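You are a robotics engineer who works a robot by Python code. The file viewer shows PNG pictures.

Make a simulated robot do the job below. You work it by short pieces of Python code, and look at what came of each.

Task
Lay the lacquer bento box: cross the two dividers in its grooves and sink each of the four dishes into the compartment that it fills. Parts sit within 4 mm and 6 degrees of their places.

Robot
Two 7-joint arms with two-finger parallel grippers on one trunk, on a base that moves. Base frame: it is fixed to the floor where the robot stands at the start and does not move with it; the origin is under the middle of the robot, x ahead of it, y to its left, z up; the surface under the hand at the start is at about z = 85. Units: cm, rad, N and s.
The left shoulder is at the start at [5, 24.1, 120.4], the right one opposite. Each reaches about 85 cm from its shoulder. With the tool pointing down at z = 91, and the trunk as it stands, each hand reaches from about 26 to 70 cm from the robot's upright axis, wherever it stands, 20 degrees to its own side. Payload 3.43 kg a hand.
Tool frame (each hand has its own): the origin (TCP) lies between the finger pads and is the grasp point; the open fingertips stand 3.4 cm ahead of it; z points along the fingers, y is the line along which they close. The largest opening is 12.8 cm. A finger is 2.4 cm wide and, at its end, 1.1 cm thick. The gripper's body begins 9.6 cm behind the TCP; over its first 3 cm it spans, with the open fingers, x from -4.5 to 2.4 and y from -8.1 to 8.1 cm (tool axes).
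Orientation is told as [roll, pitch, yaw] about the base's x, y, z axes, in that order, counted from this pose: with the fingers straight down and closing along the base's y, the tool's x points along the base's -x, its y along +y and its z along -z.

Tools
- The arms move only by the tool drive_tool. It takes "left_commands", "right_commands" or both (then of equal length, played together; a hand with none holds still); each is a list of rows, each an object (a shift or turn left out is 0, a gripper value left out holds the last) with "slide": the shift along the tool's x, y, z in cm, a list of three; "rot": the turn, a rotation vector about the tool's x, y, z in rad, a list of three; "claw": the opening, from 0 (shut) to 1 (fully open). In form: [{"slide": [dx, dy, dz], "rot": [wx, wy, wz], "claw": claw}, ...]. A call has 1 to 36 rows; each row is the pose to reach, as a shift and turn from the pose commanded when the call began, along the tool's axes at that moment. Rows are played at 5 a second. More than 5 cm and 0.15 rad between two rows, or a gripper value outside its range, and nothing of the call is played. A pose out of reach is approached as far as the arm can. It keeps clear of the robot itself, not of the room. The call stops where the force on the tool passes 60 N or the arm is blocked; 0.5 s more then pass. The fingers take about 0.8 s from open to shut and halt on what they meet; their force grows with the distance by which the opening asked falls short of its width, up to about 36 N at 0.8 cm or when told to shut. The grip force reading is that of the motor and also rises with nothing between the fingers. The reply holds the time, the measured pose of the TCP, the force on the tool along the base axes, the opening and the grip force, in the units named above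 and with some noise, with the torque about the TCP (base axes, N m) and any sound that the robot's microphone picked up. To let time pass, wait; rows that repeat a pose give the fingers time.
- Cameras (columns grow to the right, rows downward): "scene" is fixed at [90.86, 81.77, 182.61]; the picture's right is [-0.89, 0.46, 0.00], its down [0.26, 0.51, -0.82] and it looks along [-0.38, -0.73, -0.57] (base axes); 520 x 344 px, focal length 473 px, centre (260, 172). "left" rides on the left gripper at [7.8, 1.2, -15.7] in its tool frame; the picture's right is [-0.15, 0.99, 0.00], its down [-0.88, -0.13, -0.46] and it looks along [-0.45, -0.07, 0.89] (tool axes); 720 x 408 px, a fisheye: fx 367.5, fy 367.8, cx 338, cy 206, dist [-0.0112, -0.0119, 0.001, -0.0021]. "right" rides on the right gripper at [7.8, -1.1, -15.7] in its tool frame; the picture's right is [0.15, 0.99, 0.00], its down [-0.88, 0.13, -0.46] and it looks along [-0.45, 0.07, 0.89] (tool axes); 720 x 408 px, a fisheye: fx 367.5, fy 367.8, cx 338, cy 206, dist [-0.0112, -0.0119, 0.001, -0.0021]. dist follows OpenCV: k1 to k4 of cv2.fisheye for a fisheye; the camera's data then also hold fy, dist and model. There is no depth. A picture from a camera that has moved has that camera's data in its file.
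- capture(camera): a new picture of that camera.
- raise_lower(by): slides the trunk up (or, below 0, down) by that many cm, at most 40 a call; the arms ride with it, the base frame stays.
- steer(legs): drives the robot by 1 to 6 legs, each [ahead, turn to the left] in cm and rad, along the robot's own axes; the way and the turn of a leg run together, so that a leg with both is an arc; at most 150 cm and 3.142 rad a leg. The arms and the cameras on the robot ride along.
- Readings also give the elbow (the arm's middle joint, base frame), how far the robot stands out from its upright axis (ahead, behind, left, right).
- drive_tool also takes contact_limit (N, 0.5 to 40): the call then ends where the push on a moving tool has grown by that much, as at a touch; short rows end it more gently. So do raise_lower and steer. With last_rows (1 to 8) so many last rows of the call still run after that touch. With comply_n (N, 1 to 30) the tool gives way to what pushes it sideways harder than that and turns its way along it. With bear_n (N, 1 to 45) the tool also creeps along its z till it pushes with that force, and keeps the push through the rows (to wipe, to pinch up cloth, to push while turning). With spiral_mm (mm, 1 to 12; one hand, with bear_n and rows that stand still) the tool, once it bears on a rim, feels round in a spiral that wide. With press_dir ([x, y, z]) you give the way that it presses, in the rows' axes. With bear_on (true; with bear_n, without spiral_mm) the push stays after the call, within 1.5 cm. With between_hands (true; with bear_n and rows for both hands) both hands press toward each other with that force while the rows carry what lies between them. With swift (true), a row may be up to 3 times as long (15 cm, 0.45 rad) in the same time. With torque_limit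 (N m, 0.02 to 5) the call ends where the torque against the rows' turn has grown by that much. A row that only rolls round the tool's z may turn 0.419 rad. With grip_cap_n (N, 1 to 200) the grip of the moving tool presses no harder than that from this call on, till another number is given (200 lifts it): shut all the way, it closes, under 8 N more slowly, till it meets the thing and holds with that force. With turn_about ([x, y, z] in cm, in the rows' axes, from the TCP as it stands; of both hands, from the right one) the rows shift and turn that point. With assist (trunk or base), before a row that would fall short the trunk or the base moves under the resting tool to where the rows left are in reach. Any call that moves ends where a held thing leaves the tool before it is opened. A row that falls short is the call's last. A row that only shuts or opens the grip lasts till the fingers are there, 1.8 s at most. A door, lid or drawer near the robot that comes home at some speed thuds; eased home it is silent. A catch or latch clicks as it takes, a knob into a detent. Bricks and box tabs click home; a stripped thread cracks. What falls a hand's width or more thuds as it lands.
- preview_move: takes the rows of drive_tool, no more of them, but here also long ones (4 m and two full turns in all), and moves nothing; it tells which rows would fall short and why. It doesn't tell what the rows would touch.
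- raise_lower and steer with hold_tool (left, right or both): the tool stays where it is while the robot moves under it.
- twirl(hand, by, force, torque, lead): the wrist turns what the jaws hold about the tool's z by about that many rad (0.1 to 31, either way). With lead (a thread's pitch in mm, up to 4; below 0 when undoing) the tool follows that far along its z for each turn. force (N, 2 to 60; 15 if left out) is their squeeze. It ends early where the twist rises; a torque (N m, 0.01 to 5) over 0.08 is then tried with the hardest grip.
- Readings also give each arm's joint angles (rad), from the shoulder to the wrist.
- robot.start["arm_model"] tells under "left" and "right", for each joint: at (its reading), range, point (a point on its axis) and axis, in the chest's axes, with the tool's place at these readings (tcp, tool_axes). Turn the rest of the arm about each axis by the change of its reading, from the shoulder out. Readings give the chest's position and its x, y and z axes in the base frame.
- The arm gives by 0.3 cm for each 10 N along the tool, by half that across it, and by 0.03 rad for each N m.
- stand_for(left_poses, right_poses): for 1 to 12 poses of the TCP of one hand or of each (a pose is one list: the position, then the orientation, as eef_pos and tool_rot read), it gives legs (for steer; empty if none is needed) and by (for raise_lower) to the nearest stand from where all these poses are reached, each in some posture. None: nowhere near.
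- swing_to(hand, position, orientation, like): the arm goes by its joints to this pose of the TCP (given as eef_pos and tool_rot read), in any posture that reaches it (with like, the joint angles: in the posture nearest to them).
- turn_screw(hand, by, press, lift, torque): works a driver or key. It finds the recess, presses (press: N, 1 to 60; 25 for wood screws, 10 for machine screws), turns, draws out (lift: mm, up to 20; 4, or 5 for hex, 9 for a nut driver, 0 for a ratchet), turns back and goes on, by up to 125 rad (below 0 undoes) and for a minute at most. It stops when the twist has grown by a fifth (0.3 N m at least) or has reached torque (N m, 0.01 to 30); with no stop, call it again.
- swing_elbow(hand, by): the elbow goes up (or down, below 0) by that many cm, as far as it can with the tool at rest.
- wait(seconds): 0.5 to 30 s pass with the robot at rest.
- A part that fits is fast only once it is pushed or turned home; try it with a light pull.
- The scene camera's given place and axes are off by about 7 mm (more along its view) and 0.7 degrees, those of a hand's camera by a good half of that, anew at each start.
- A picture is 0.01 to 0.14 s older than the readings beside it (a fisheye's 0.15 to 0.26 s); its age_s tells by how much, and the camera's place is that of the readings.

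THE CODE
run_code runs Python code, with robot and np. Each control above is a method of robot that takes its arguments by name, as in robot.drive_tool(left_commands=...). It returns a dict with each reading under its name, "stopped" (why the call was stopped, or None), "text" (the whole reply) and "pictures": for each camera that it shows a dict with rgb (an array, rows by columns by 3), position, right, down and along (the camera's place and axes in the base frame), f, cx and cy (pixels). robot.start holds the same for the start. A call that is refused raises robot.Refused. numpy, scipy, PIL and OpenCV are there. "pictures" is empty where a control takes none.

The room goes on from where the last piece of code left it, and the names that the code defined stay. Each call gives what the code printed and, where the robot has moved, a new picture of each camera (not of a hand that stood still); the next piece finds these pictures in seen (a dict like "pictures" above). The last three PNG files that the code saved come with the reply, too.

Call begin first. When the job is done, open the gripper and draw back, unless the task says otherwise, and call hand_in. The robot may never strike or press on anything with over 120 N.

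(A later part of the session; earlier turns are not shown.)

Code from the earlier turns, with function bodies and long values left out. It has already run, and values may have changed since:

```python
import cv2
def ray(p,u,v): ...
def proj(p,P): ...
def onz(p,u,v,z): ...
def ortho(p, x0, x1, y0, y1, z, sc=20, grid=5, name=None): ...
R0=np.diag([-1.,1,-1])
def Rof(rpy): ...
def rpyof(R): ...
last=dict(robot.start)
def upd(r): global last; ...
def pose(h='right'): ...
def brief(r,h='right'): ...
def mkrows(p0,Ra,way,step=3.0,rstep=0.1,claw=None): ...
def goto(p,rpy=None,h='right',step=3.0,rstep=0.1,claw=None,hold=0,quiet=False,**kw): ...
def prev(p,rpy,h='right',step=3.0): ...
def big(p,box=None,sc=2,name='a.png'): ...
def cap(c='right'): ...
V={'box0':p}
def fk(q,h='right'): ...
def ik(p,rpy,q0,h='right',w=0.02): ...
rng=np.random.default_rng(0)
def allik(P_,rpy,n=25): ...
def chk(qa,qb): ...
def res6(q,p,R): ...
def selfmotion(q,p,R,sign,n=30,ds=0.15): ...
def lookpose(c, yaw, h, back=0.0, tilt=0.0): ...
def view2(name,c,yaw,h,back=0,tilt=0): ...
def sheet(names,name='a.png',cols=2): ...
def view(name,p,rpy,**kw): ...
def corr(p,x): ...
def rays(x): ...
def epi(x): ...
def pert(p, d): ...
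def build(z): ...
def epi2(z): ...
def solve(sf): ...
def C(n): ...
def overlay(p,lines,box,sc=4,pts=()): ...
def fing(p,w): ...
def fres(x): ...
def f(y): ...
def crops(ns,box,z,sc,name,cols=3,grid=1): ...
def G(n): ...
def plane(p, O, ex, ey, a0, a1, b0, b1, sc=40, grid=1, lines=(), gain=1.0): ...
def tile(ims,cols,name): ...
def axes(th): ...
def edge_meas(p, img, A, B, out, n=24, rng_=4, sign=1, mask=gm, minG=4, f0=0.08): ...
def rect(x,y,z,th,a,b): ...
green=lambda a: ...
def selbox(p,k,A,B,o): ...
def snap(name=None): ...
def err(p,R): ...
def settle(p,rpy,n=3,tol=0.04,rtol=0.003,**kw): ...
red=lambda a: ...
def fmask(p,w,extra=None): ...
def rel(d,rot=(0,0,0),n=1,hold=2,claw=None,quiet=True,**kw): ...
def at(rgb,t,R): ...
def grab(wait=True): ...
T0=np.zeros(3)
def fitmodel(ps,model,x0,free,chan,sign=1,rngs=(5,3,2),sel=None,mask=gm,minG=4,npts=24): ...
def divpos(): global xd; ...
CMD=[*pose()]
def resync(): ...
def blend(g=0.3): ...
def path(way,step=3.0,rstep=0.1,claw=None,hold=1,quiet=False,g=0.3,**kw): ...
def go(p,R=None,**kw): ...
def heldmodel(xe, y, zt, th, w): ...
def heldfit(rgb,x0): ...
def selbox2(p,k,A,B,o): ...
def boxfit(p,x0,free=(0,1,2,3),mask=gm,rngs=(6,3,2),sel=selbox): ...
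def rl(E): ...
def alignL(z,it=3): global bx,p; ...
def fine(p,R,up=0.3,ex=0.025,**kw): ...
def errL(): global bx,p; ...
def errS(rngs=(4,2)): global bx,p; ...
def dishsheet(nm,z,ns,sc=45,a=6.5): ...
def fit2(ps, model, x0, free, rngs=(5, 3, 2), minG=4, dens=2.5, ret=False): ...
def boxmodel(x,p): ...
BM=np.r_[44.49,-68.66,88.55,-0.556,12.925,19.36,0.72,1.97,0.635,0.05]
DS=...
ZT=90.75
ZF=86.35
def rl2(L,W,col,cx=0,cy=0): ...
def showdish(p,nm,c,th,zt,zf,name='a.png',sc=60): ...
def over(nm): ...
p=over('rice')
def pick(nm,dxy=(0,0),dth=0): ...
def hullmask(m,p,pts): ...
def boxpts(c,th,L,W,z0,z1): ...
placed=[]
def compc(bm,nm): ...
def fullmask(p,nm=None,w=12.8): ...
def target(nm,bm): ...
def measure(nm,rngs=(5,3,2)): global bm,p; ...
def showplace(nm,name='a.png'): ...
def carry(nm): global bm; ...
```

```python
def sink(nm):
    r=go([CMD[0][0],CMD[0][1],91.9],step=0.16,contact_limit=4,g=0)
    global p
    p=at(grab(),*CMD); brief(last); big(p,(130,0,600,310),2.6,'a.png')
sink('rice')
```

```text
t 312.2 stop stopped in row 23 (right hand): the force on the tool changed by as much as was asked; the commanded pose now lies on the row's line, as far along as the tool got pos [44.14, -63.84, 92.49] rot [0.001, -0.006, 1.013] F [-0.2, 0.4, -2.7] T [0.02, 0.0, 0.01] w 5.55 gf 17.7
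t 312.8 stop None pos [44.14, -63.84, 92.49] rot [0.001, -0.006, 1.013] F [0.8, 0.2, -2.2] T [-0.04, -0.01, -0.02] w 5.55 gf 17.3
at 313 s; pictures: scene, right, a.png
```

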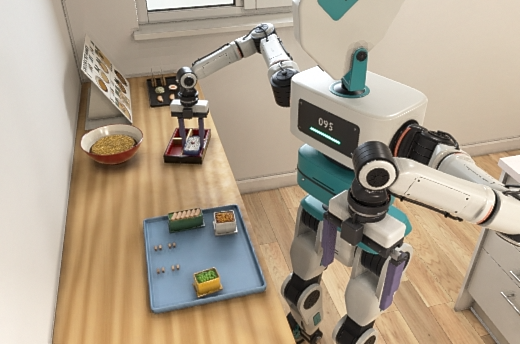

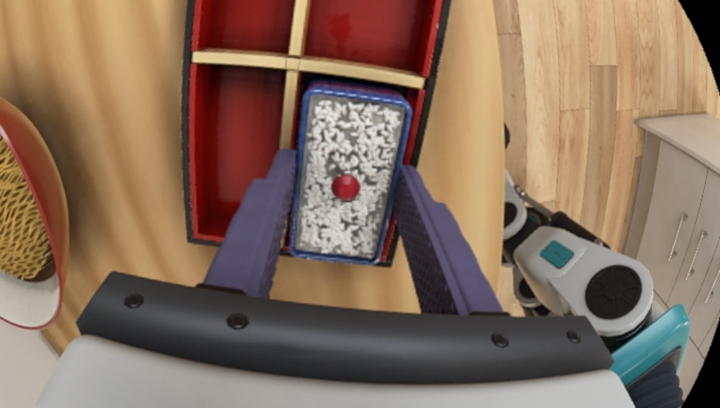

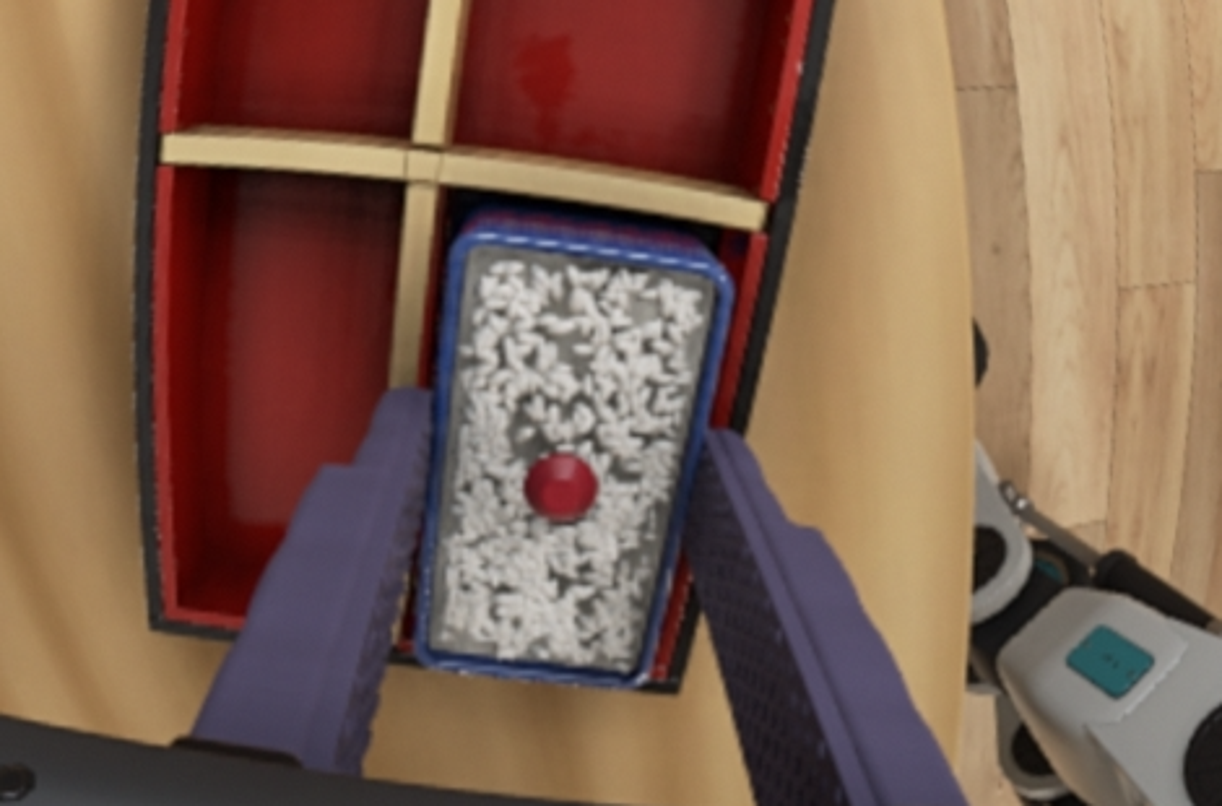

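```python
def release(nm,extra=0.9):
    for i in range(3):
        r=upd(robot.wait(seconds=0.6))
        if r['right_force'][2]>-0.6: break
        go(CMD[0]-[0,0,0.08],g=0,hold=2)
    w=last['right_gripper_width']
    go(CMD[0],claw=(w+extra)/12.8,hold=4,g=0)
    go(CMD[0]+[0,0,4],step=.7,contact_limit=4,g=0)
    placed.append(nm)
    go([CMD[0][0],CMD[0][1],102],grip_cap_n=200)
    V['after'+nm]=at(grab(),*CMD); big(V['after'+nm],(170,0,560,310),2.6,'b.png')
release('rice')
p=over('green')
```

```text
t 314.0 stop None pos [44.11, -63.82, 92.48] rot [-0.002, -0.007, 1.011] F [0.2, 0.2, -0.4] T [-0.08, -0.03, 0.01] w 5.55 gf 17.4
t 316.2 stop None pos [44.07, -63.96, 92.41] rot [-0.001, -0.005, 1.011] F [0.1, 0.1, -0.5] T [0.0, 0.07, 0.0] w 6.44 gf 0.1
t 318.2 stop None pos [43.96, -63.93, 96.24] rot [-0.002, -0.005, 1.011] F [0.4, 0.3, -0.3] T [-0.04, -0.01, 0.03] w 6.44 gf 0.0
t 319.2 stop None pos [43.87, -63.86, 102.11] rot [-0.002, -0.005, 1.011] F [-0.2, 0.2, -0.1] T [0.02, 0.0, 0.02] w 6.44 gf 0.0
t 322.1 stop None pos [54.98, -40.09, 102.86] rot [-0.009, 0.001, 0.399] F [1.0, 0.2, 0.7] T [0.0, 0.01, 0.0] w 6.05 gf 0.0
t 323.9 stop None pos [60.93, -26.21, 100.88] rot [0.002, -0.001, -0.211] F [-0.1, 0.0, 0.6] T [0.0, 0.02, 0.0] w 6.05 gf 0.1
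t 326.4 stop None pos [61.02, -26.22, 95.42] rot [0.004, -0.002, -0.209] F [-1.8, 0.0, -0.6] T [0.03, 0.0, 0.0] w 6.05 gf 0.0
at 327 s; pictures: scene, right, b.png, a.png
```

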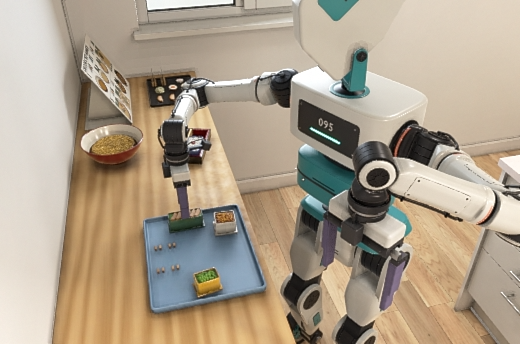

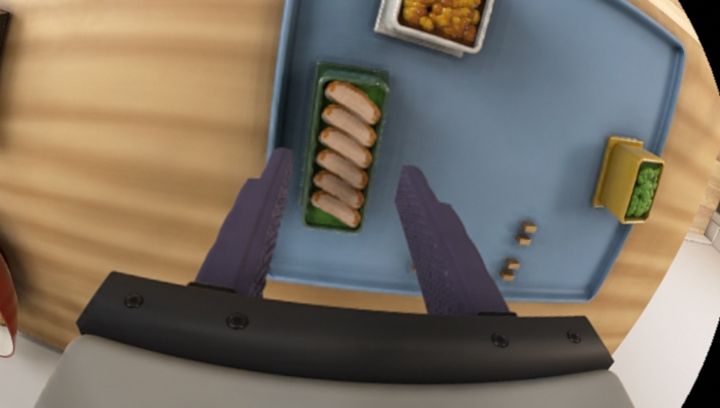

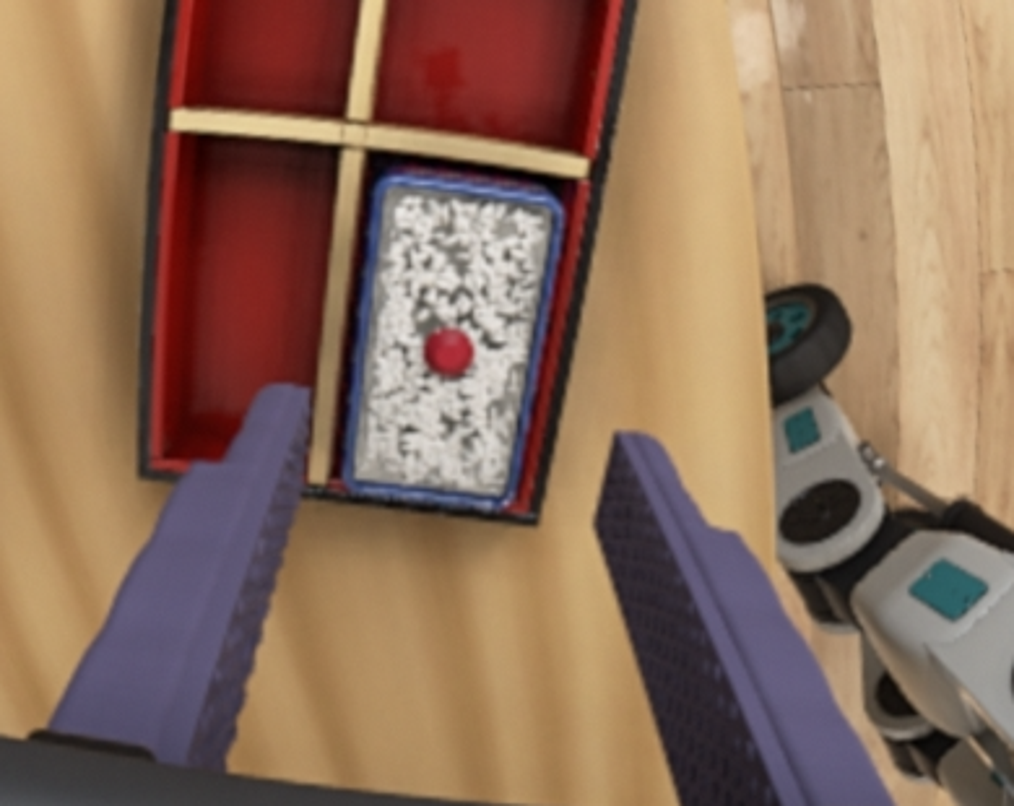

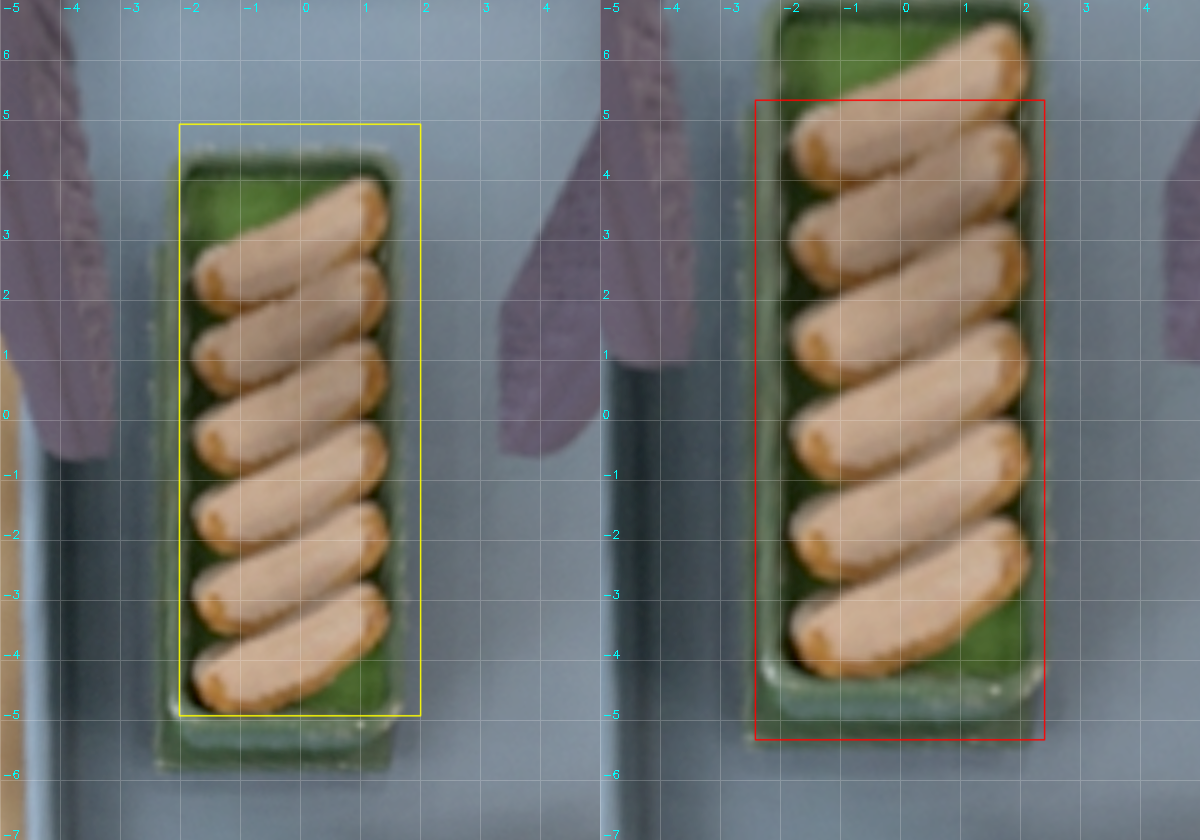

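```python
ZT=90.4
pick('green',(-0.15,-0.18),0.0)
```

```text
t 328.6 stop None pos [60.71, -26.1, 92.47] rot [-0.008, 0.003, -0.209] F [0.6, -0.4, 0.2] T [0.0, 0.0, 0.01] w 6.05 gf 0.1
t 332.0 stop None pos [60.74, -26.11, 92.5] rot [-0.008, 0.001, -0.209] F [0.5, 0.5, -0.1] T [0.07, -0.02, -0.01] w 4.15 gf 17.8
t 332.6 stop None pos [60.74, -26.11, 92.5] rot [-0.008, 0.001, -0.209] F [0.6, 0.0, 0.7] T [0.08, -0.01, -0.01] w 4.15 gf 18.1
t 335.9 stop None pos [60.8, -26.26, 99.5] rot [-0.008, 0.001, -0.209] F [-0.9, -0.8, -2.3] T [-0.01, 0.0, 0.02] w 4.15 gf 17.5
t 336.4 stop None pos [60.81, -26.26, 99.5] rot [-0.008, 0.001, -0.209] F [0.4, -0.4, -1.8] T [0.01, -0.04, -0.01] w 4.15 gf 17.7
at 336 s; pictures: scene, right, a.png
```

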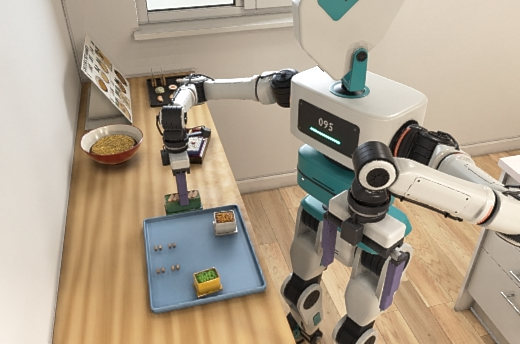

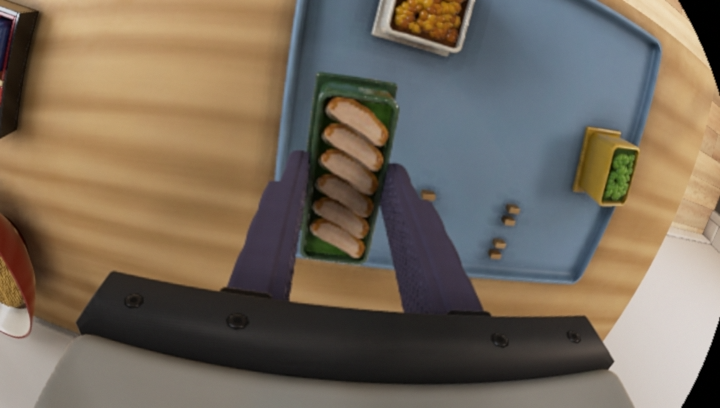

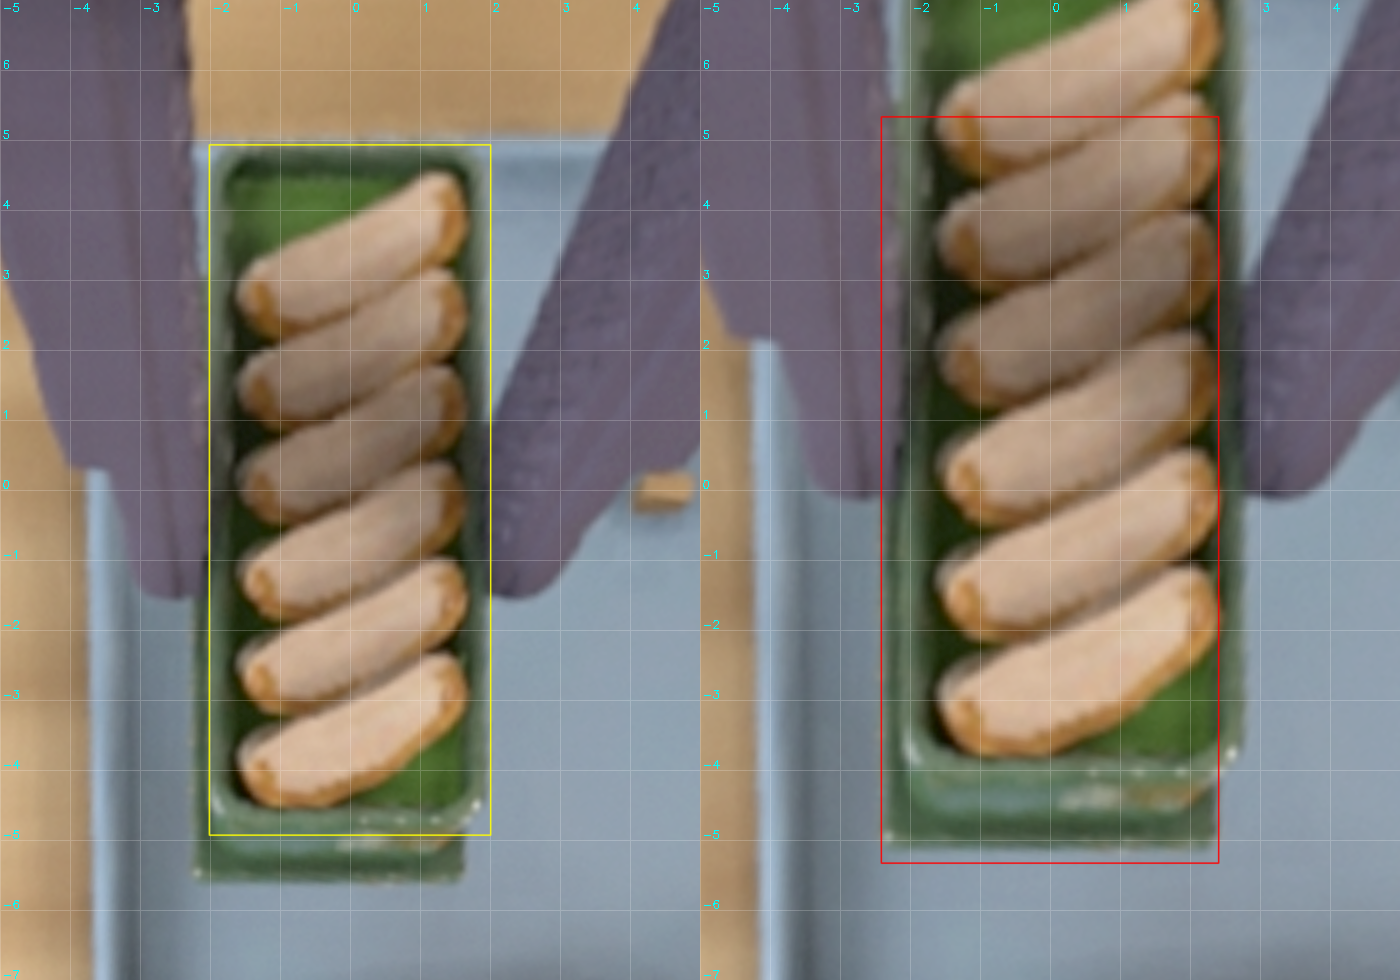

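```python
DS['green'].update(L=10.6,W=4.74,held=(0.16,-0.01,0.0))
carry('green')
# the rice dish's rim in the box frame
q=V['afterrice']; q['mask']=fullmask(q,None,6.6); b_,e,info=fit2([q],boxmodel,BM,[0,1,2,3],rngs=(7,3,2)); print(b_[:4],e)
a1,a2=axes(b_[3])
tile([plane(q,[b_[0],b_[1],90.35],-a2,a1,-11,4,-7.5,2,70,grid=.5,gain=1.3)],1,'b.png')
```

```text
t 337.1 stop None pos [60.86, -26.25, 101.43] rot [-0.007, 0.002, -0.209] F [0.0, 0.4, -2.5] T [0.03, 0.02, -0.04] w 4.15 gf 18.1
t 341.7 stop None pos [49.41, -67.35, 101.44] rot [0.0, 0.007, 1.016] F [-0.4, 0.9, -2.0] T [0.01, -0.01, -0.02] w 4.15 gf 17.8
t 344.2 stop None pos [49.52, -67.48, 96.23] rot [0.0, -0.003, 1.015] F [-0.7, -0.3, -2.1] T [0.01, 0.01, 0.03] w 4.15 gf 17.7
box [ 44.589 -68.675  88.413  -0.559] 0.13 along 0.024 across -0.068 yaw -0.0036
{0: (24, -0.34), 2: (20, 0.01), 4: (24, 0.14), 6: (20, 0.07), 9: (9, 0.42), 11: (9, -0.03), 12: (14, -0.08), 13: (11, 0.05), 14: (14, -0.04)}
box [ 44.658 -68.63   88.369  -0.564] 0.16 along 0.057 across -0.053 yaw -0.0049
[ 44.607 -68.524  88.487  -0.554] 0.11346476922792792
at 346 s; pictures: scene, right, a.png, b.png
```

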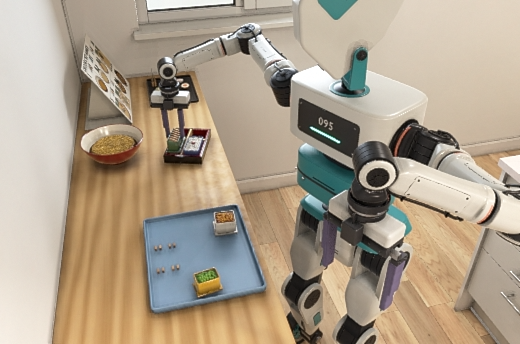

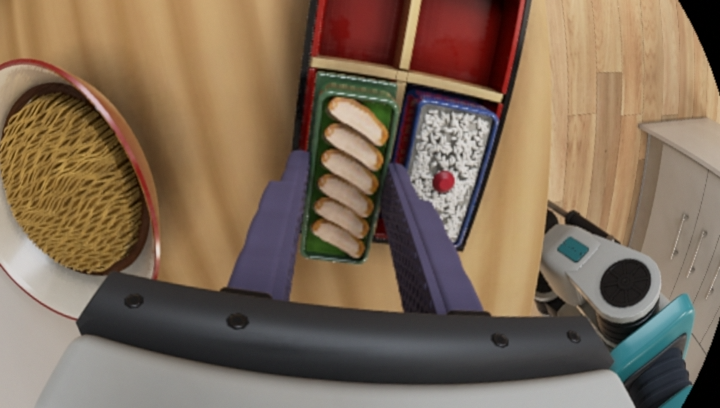

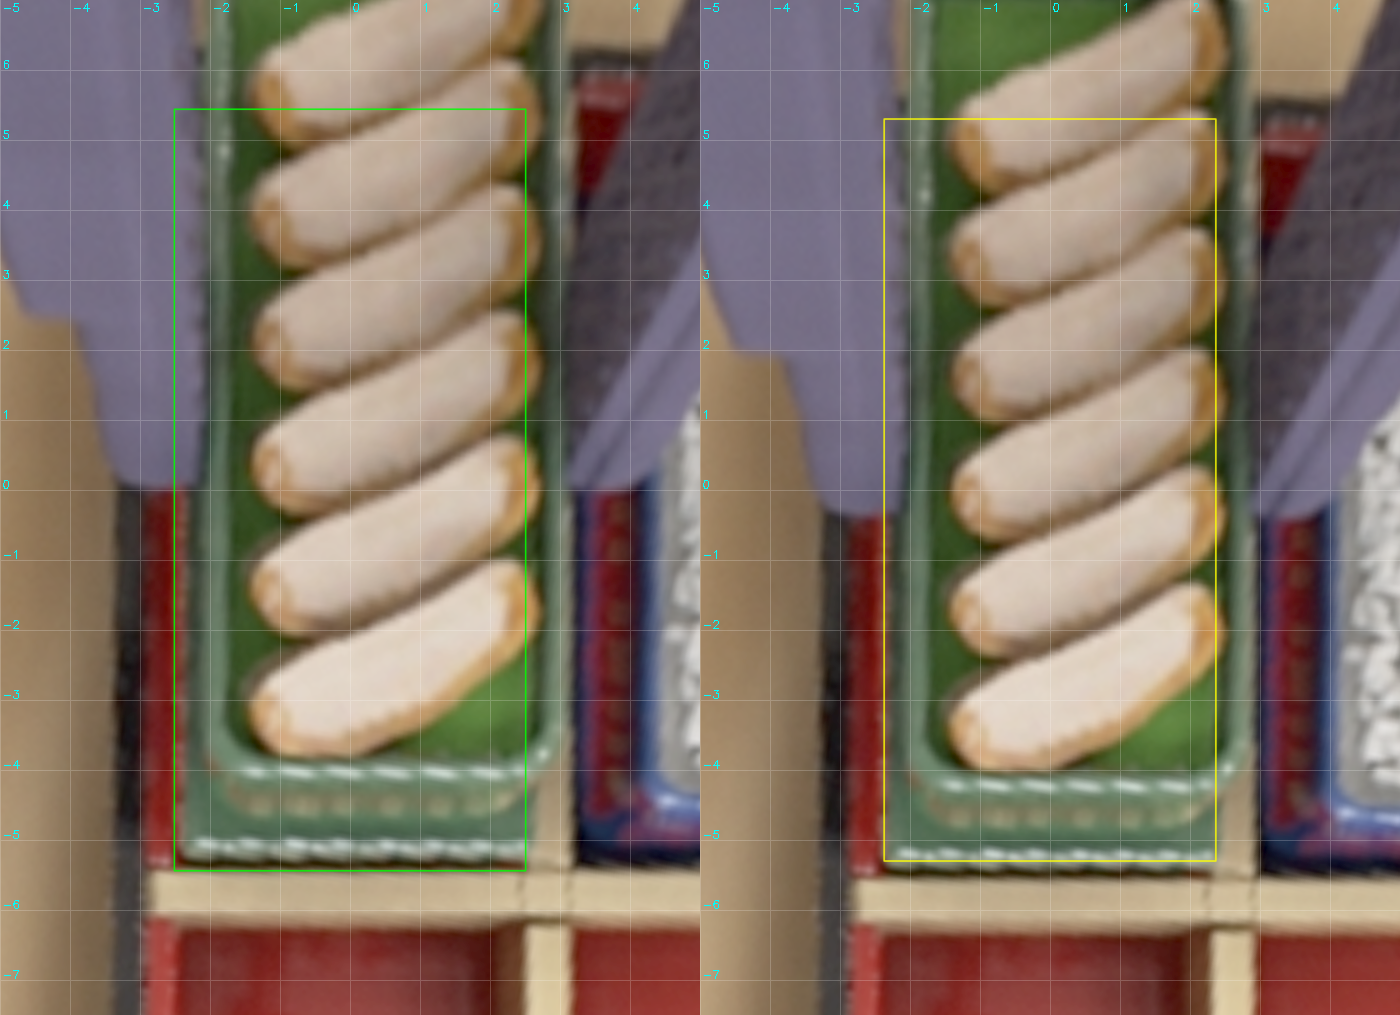

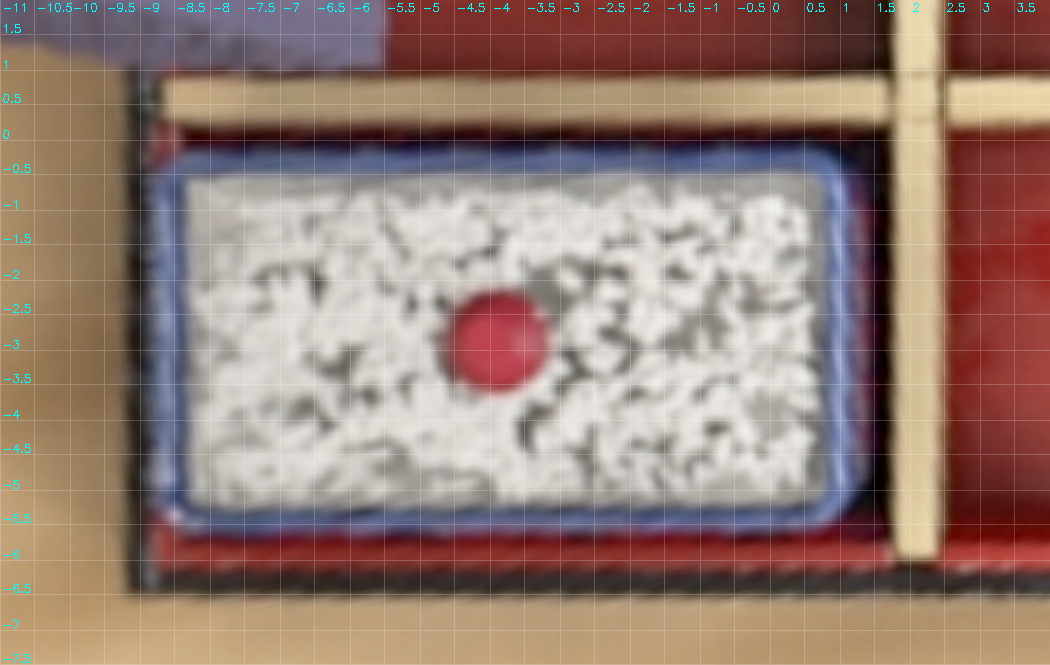

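```python
def trim(nm,n=6,tol=0.055):
    Ts=[]
    for i in range(n):
        T,yaw,a,b,dy,info=measure(nm,(4,2)); Ts.append(np.r_[T[:2],yaw])
        if abs(a)<tol and abs(b)+abs(dy)*DS[nm]['L']/2<tol+.02: return True
        m=np.mean(Ts[-3:],0); j=0.03*(i>1)
        fine([m[0]+rng.uniform(-j,j),m[1]+rng.uniform(-j,j),95.6],[0,0,m[2]],ex=0)
    return False
if trim('green'): sink('green')
```

```text
box [ 44.662 -68.619  88.375  -0.563] 0.14 along 0.074 across -0.045 yaw -0.0034
box [ 44.6   -68.611  88.409  -0.557] 0.14 along -0.006 across 0.077 yaw 0.0055
box [ 44.629 -68.582  88.47   -0.554] 0.15 along 0.048 across 0.041 yaw 0.0059
t 355.1 stop stopped in row 23 (right hand): the force on the tool changed by as much as was asked; the commanded pose now lies on the row's line, as far along as the tool got pos [49.55, -67.44, 92.49] rot [0.0, 0.002, 1.006] F [-0.5, 1.2, 1.1] T [-0.12, -0.01, -0.03] w 4.15 gf 18.0
t 355.6 stop None pos [49.55, -67.44, 92.49] rot [0.0, 0.002, 1.006] F [-0.5, 0.1, 0.3] T [-0.11, 0.03, 0.02] w 4.15 gf 17.5
at 356 s; pictures: scene, right, a.png
```

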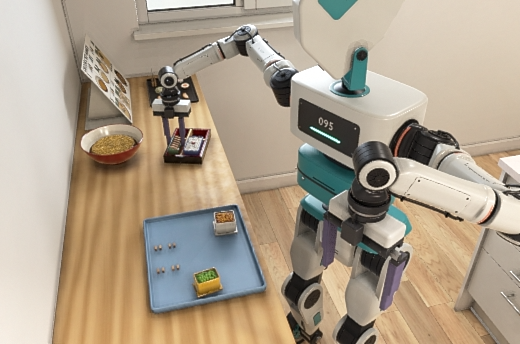

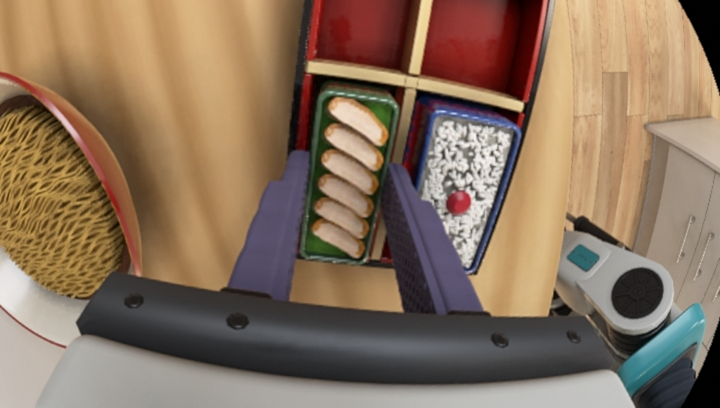

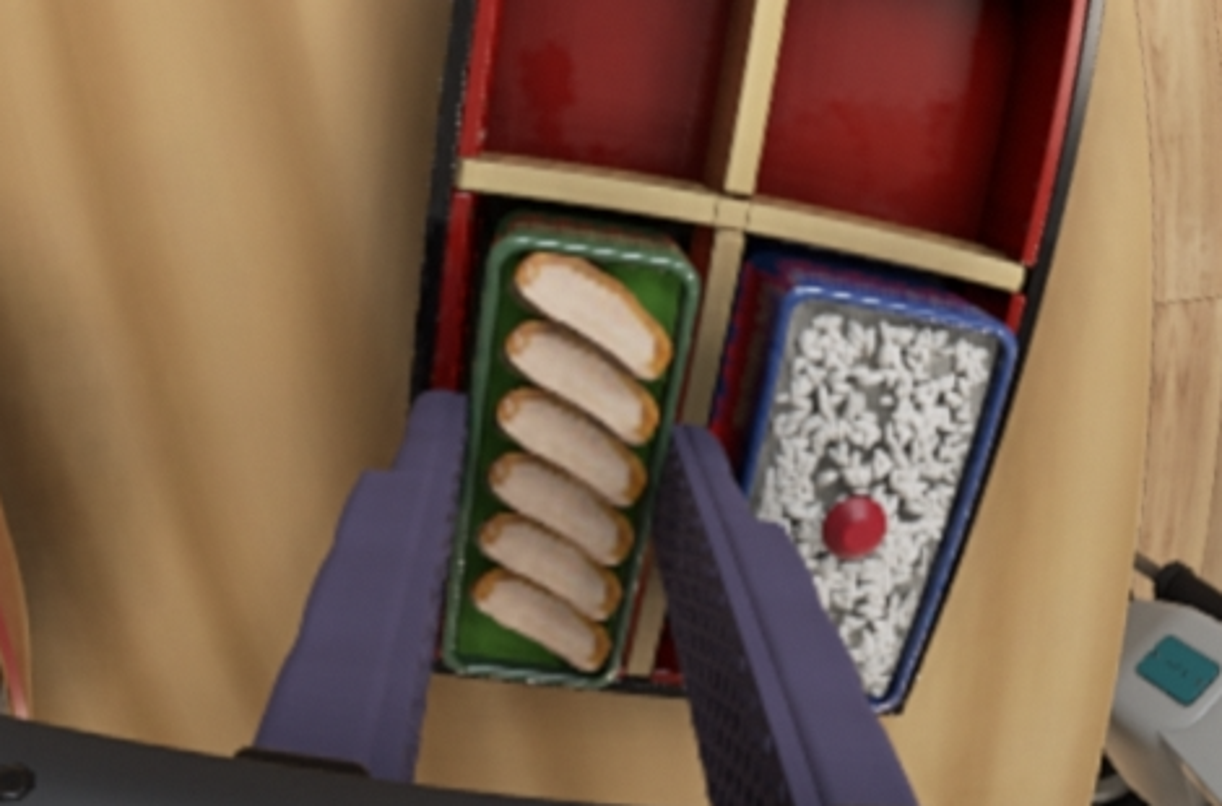

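```python
release('green',0.42)
DS['white'].update(L=6.7,W=6.14)
p=over('white')
```

```text
t 357.8 stop None pos [49.51, -67.39, 92.58] rot [-0.002, 0.002, 1.007] F [-0.2, 0.7, 0.1] T [-0.01, 0.03, -0.01] w 4.6 gf 0.1
t 359.9 stop None pos [49.52, -67.41, 96.54] rot [-0.002, 0.002, 1.007] F [-0.1, 0.3, -0.9] T [0.0, 0.02, 0.01] w 4.6 gf 0.0
t 360.9 stop None pos [49.54, -67.39, 102.07] rot [-0.002, 0.002, 1.007] F [-0.1, 0.7, -0.6] T [0.02, 0.02, -0.01] w 4.6 gf 0.0
t 363.9 stop None pos [55.02, -40.11, 103.11] rot [-0.004, -0.004, 0.36] F [-0.5, -0.1, 0.2] T [-0.01, -0.01, -0.01] w 7.32 gf 0.1
t 365.8 stop None pos [50.79, -19.34, 101.01] rot [0.001, 0.005, -0.293] F [0.3, 0.3, -0.7] T [0.02, -0.05, 0.0] w 7.32 gf 0.1
t 368.3 stop None pos [50.91, -19.39, 95.63] rot [0.003, 0.007, -0.293] F [0.1, -0.8, -0.1] T [-0.03, 0.03, 0.01] w 7.32 gf 0.0
at 369 s; pictures: scene, right, b.png, a.png
```

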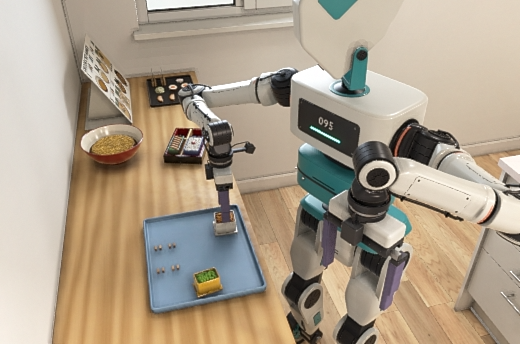

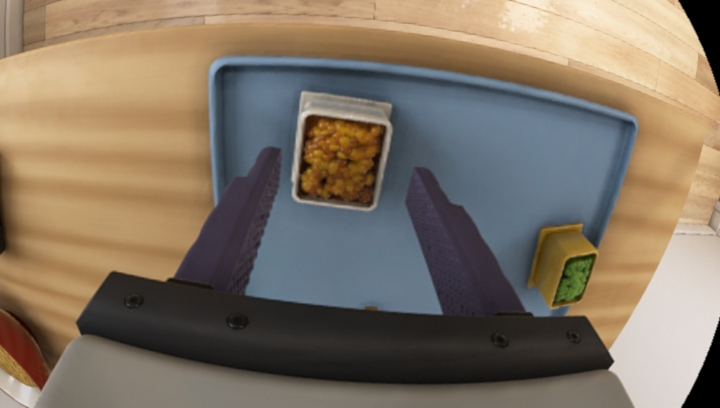

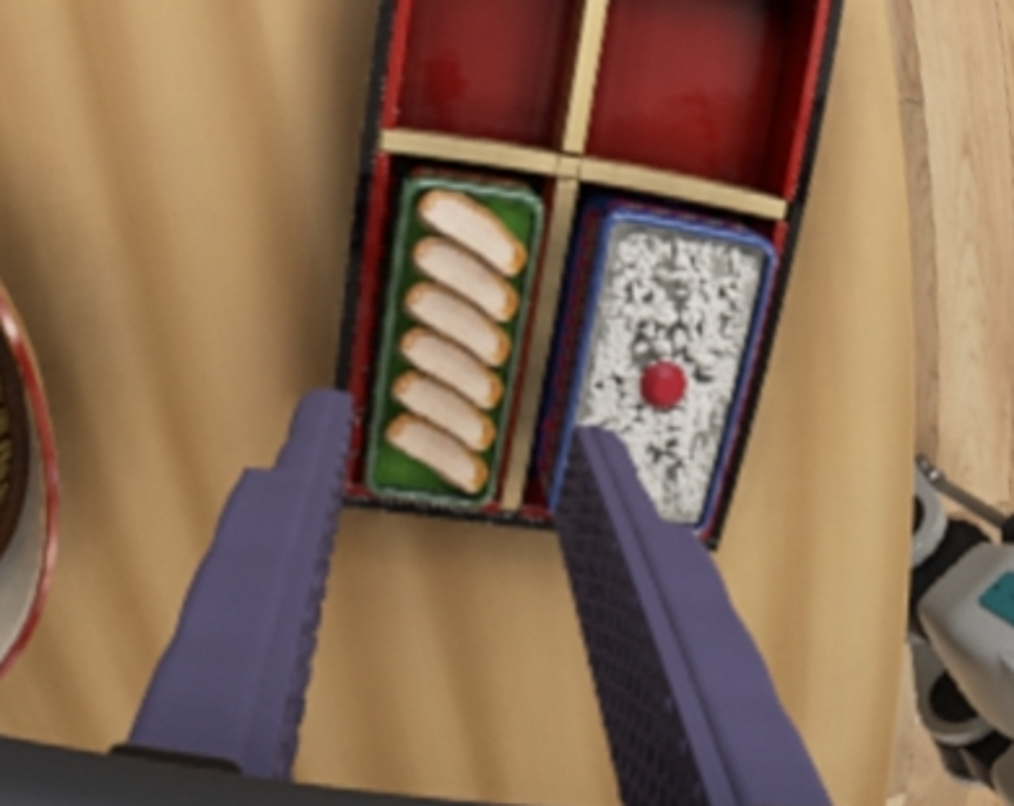

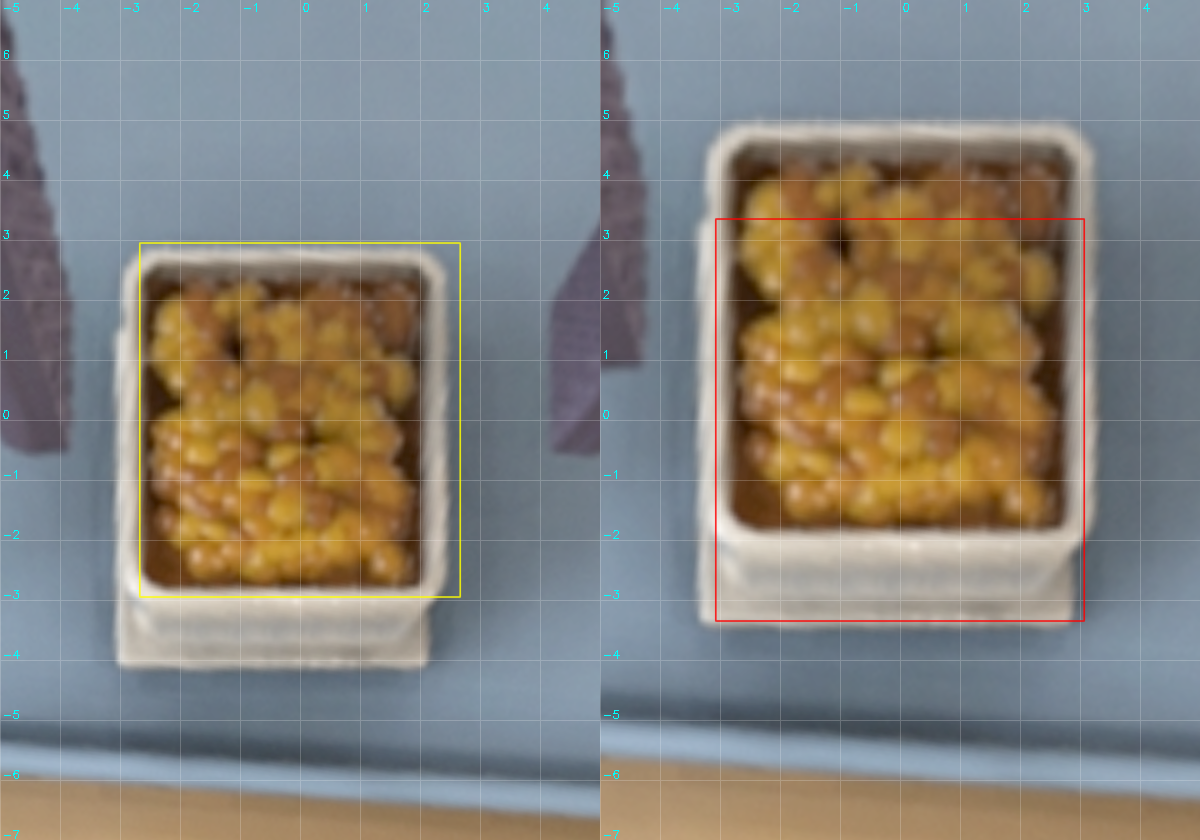

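```python
pick('white',(-0.1,-0.24),0.0)
```

```text
t 370.4 stop None pos [50.86, -19.7, 92.61] rot [0.0, -0.003, -0.292] F [-0.6, 1.0, 0.5] T [-0.02, 0.04, -0.03] w 7.32 gf 0.1
t 373.9 stop None pos [50.81, -19.68, 92.63] rot [0.001, -0.002, -0.293] F [-0.7, 0.1, 0.8] T [0.01, 0.05, 0.02] w 5.54 gf 17.7
t 374.4 stop None pos [50.81, -19.68, 92.63] rot [0.001, -0.002, -0.293] F [-1.3, 0.7, 0.3] T [-0.03, -0.02, 0.04] w 5.54 gf 17.2
t 377.6 stop None pos [50.61, -19.74, 99.65] rot [0.001, -0.002, -0.293] F [-0.2, 0.1, -1.4] T [0.03, 0.0, 0.0] w 5.54 gf 17.5
t 378.1 stop None pos [50.62, -19.75, 99.62] rot [-0.001, -0.002, -0.293] F [0.0, 0.2, -2.1] T [0.04, 0.01, 0.01] w 5.54 gf 17.5
at 378 s; pictures: scene, right, a.png
```

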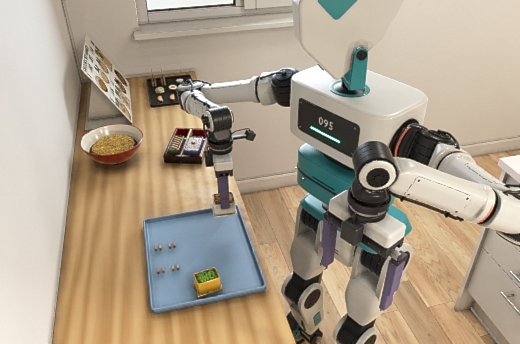

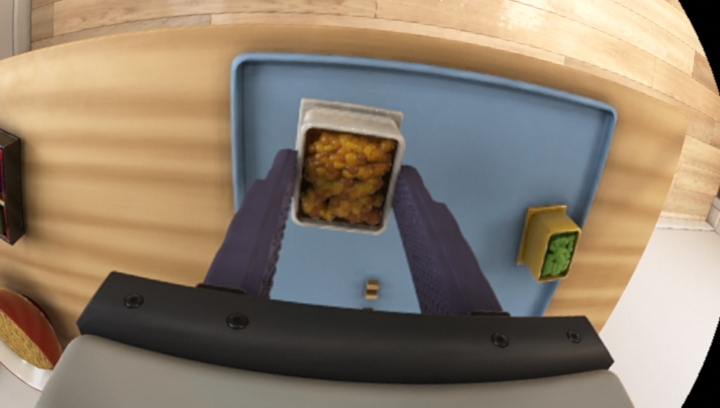

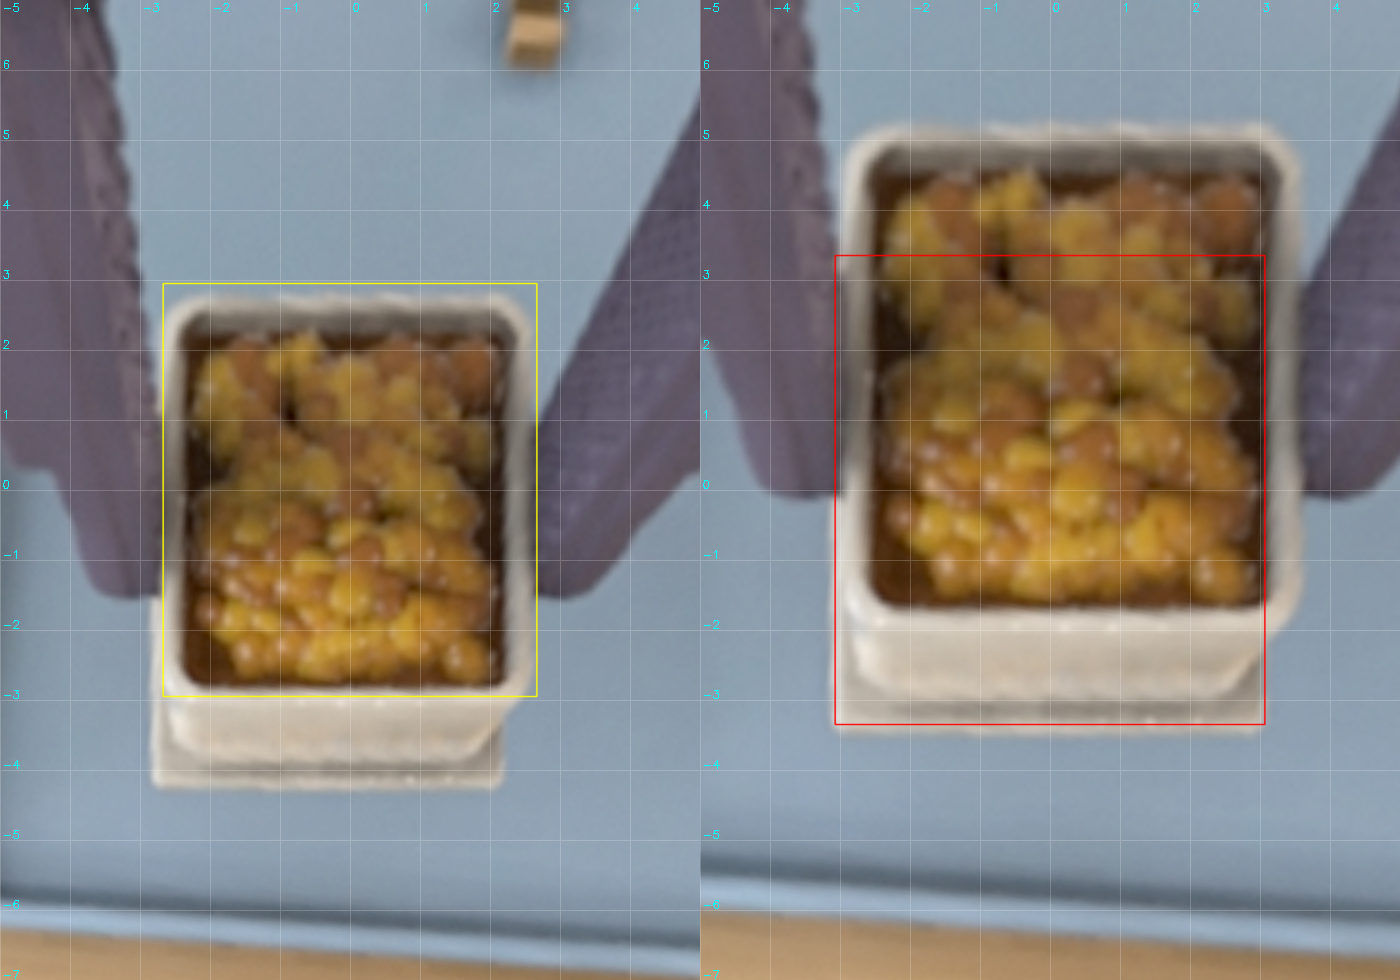

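```python
BM[:4]=[44.58,-68.6,88.47,-0.557]
DS['white'].update(held=(-0.04,-0.02,0.0))
carry('white')
```

```text
t 378.8 stop None pos [50.57, -19.77, 101.71] rot [0.002, -0.003, -0.291] F [0.4, 0.7, -1.7] T [-0.02, 0.0, 0.0] w 5.54 gf 17.7
t 384.3 stop None pos [39.2, -71.96, 101.36] rot [-0.005, 0.002, 1.017] F [0.1, -0.6, -1.8] T [-0.01, 0.01, 0.0] w 5.54 gf 17.9
t 386.8 stop None pos [39.17, -71.91, 96.27] rot [-0.005, 0.004, 1.016] F [-0.4, 0.6, -2.1] T [-0.03, 0.01, 0.02] w 5.54 gf 17.9
box [ 44.382 -68.707  88.386  -0.556] 0.18 along -0.219 across 0.104 yaw -0.0000
{0: (28, -0.21), 2: (16, 0.2), 4: (24, 0.09), 6: (13, 0.1), 7: (32, -0.01), 8: (2, -0.04), 9: (9, 0.18), 10: (13, -1.21), 13: (3, 0.1), 15: (2, -0.2)}
box [ 44.47  -68.799  88.417  -0.556] 0.2 along -0.032 across -0.124 yaw 0.0001
at 389 s; pictures: scene, right, a.png
```

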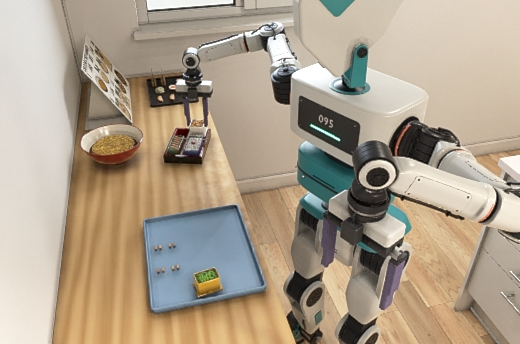

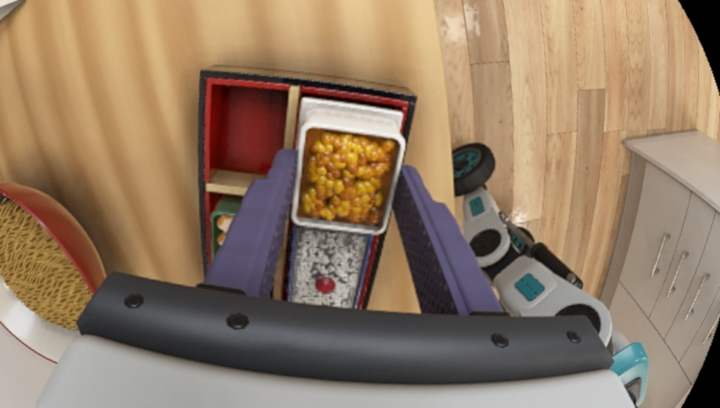

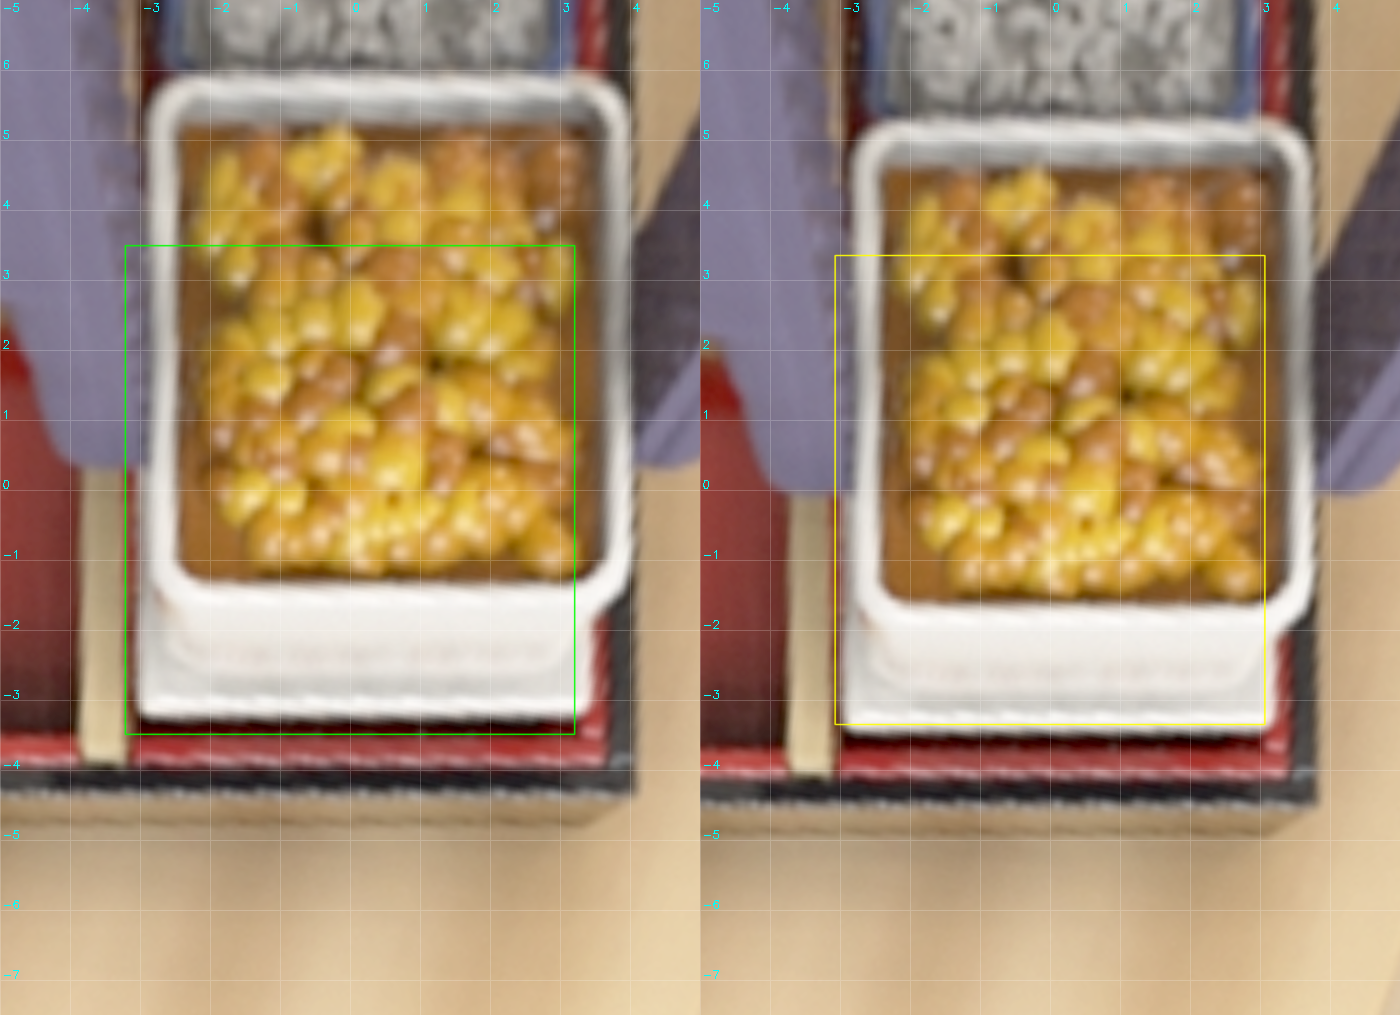

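```python
if trim('white'):
    showplace('white','b.png'); sink('white')
```

```text
box [ 44.472 -68.798  88.413  -0.555] 0.2 along -0.031 across -0.127 yaw 0.0004
box [ 44.389 -68.775  88.339  -0.555] 0.2 along -0.025 across 0.081 yaw 0.0004
box [ 44.424 -68.782  88.366  -0.555] 0.2 along -0.001 across 0.005 yaw 0.0004
t 397.6 stop stopped in row 22 (right hand): the force on the tool changed by as much as was asked; the commanded pose now lies on the row's line, as far along as the tool got pos [38.88, -72.22, 92.72] rot [0.006, -0.005, 1.017] F [-0.8, 0.2, -2.2] T [0.03, -0.02, 0.02] w 5.54 gf 17.6
t 398.1 stop None pos [39.03, -72.1, 92.84] rot [0.006, -0.005, 1.017] F [0.7, -0.3, -1.9] T [-0.01, 0.01, -0.04] w 5.54 gf 18.6
at 398 s; pictures: scene, right, b.png, a.png
```

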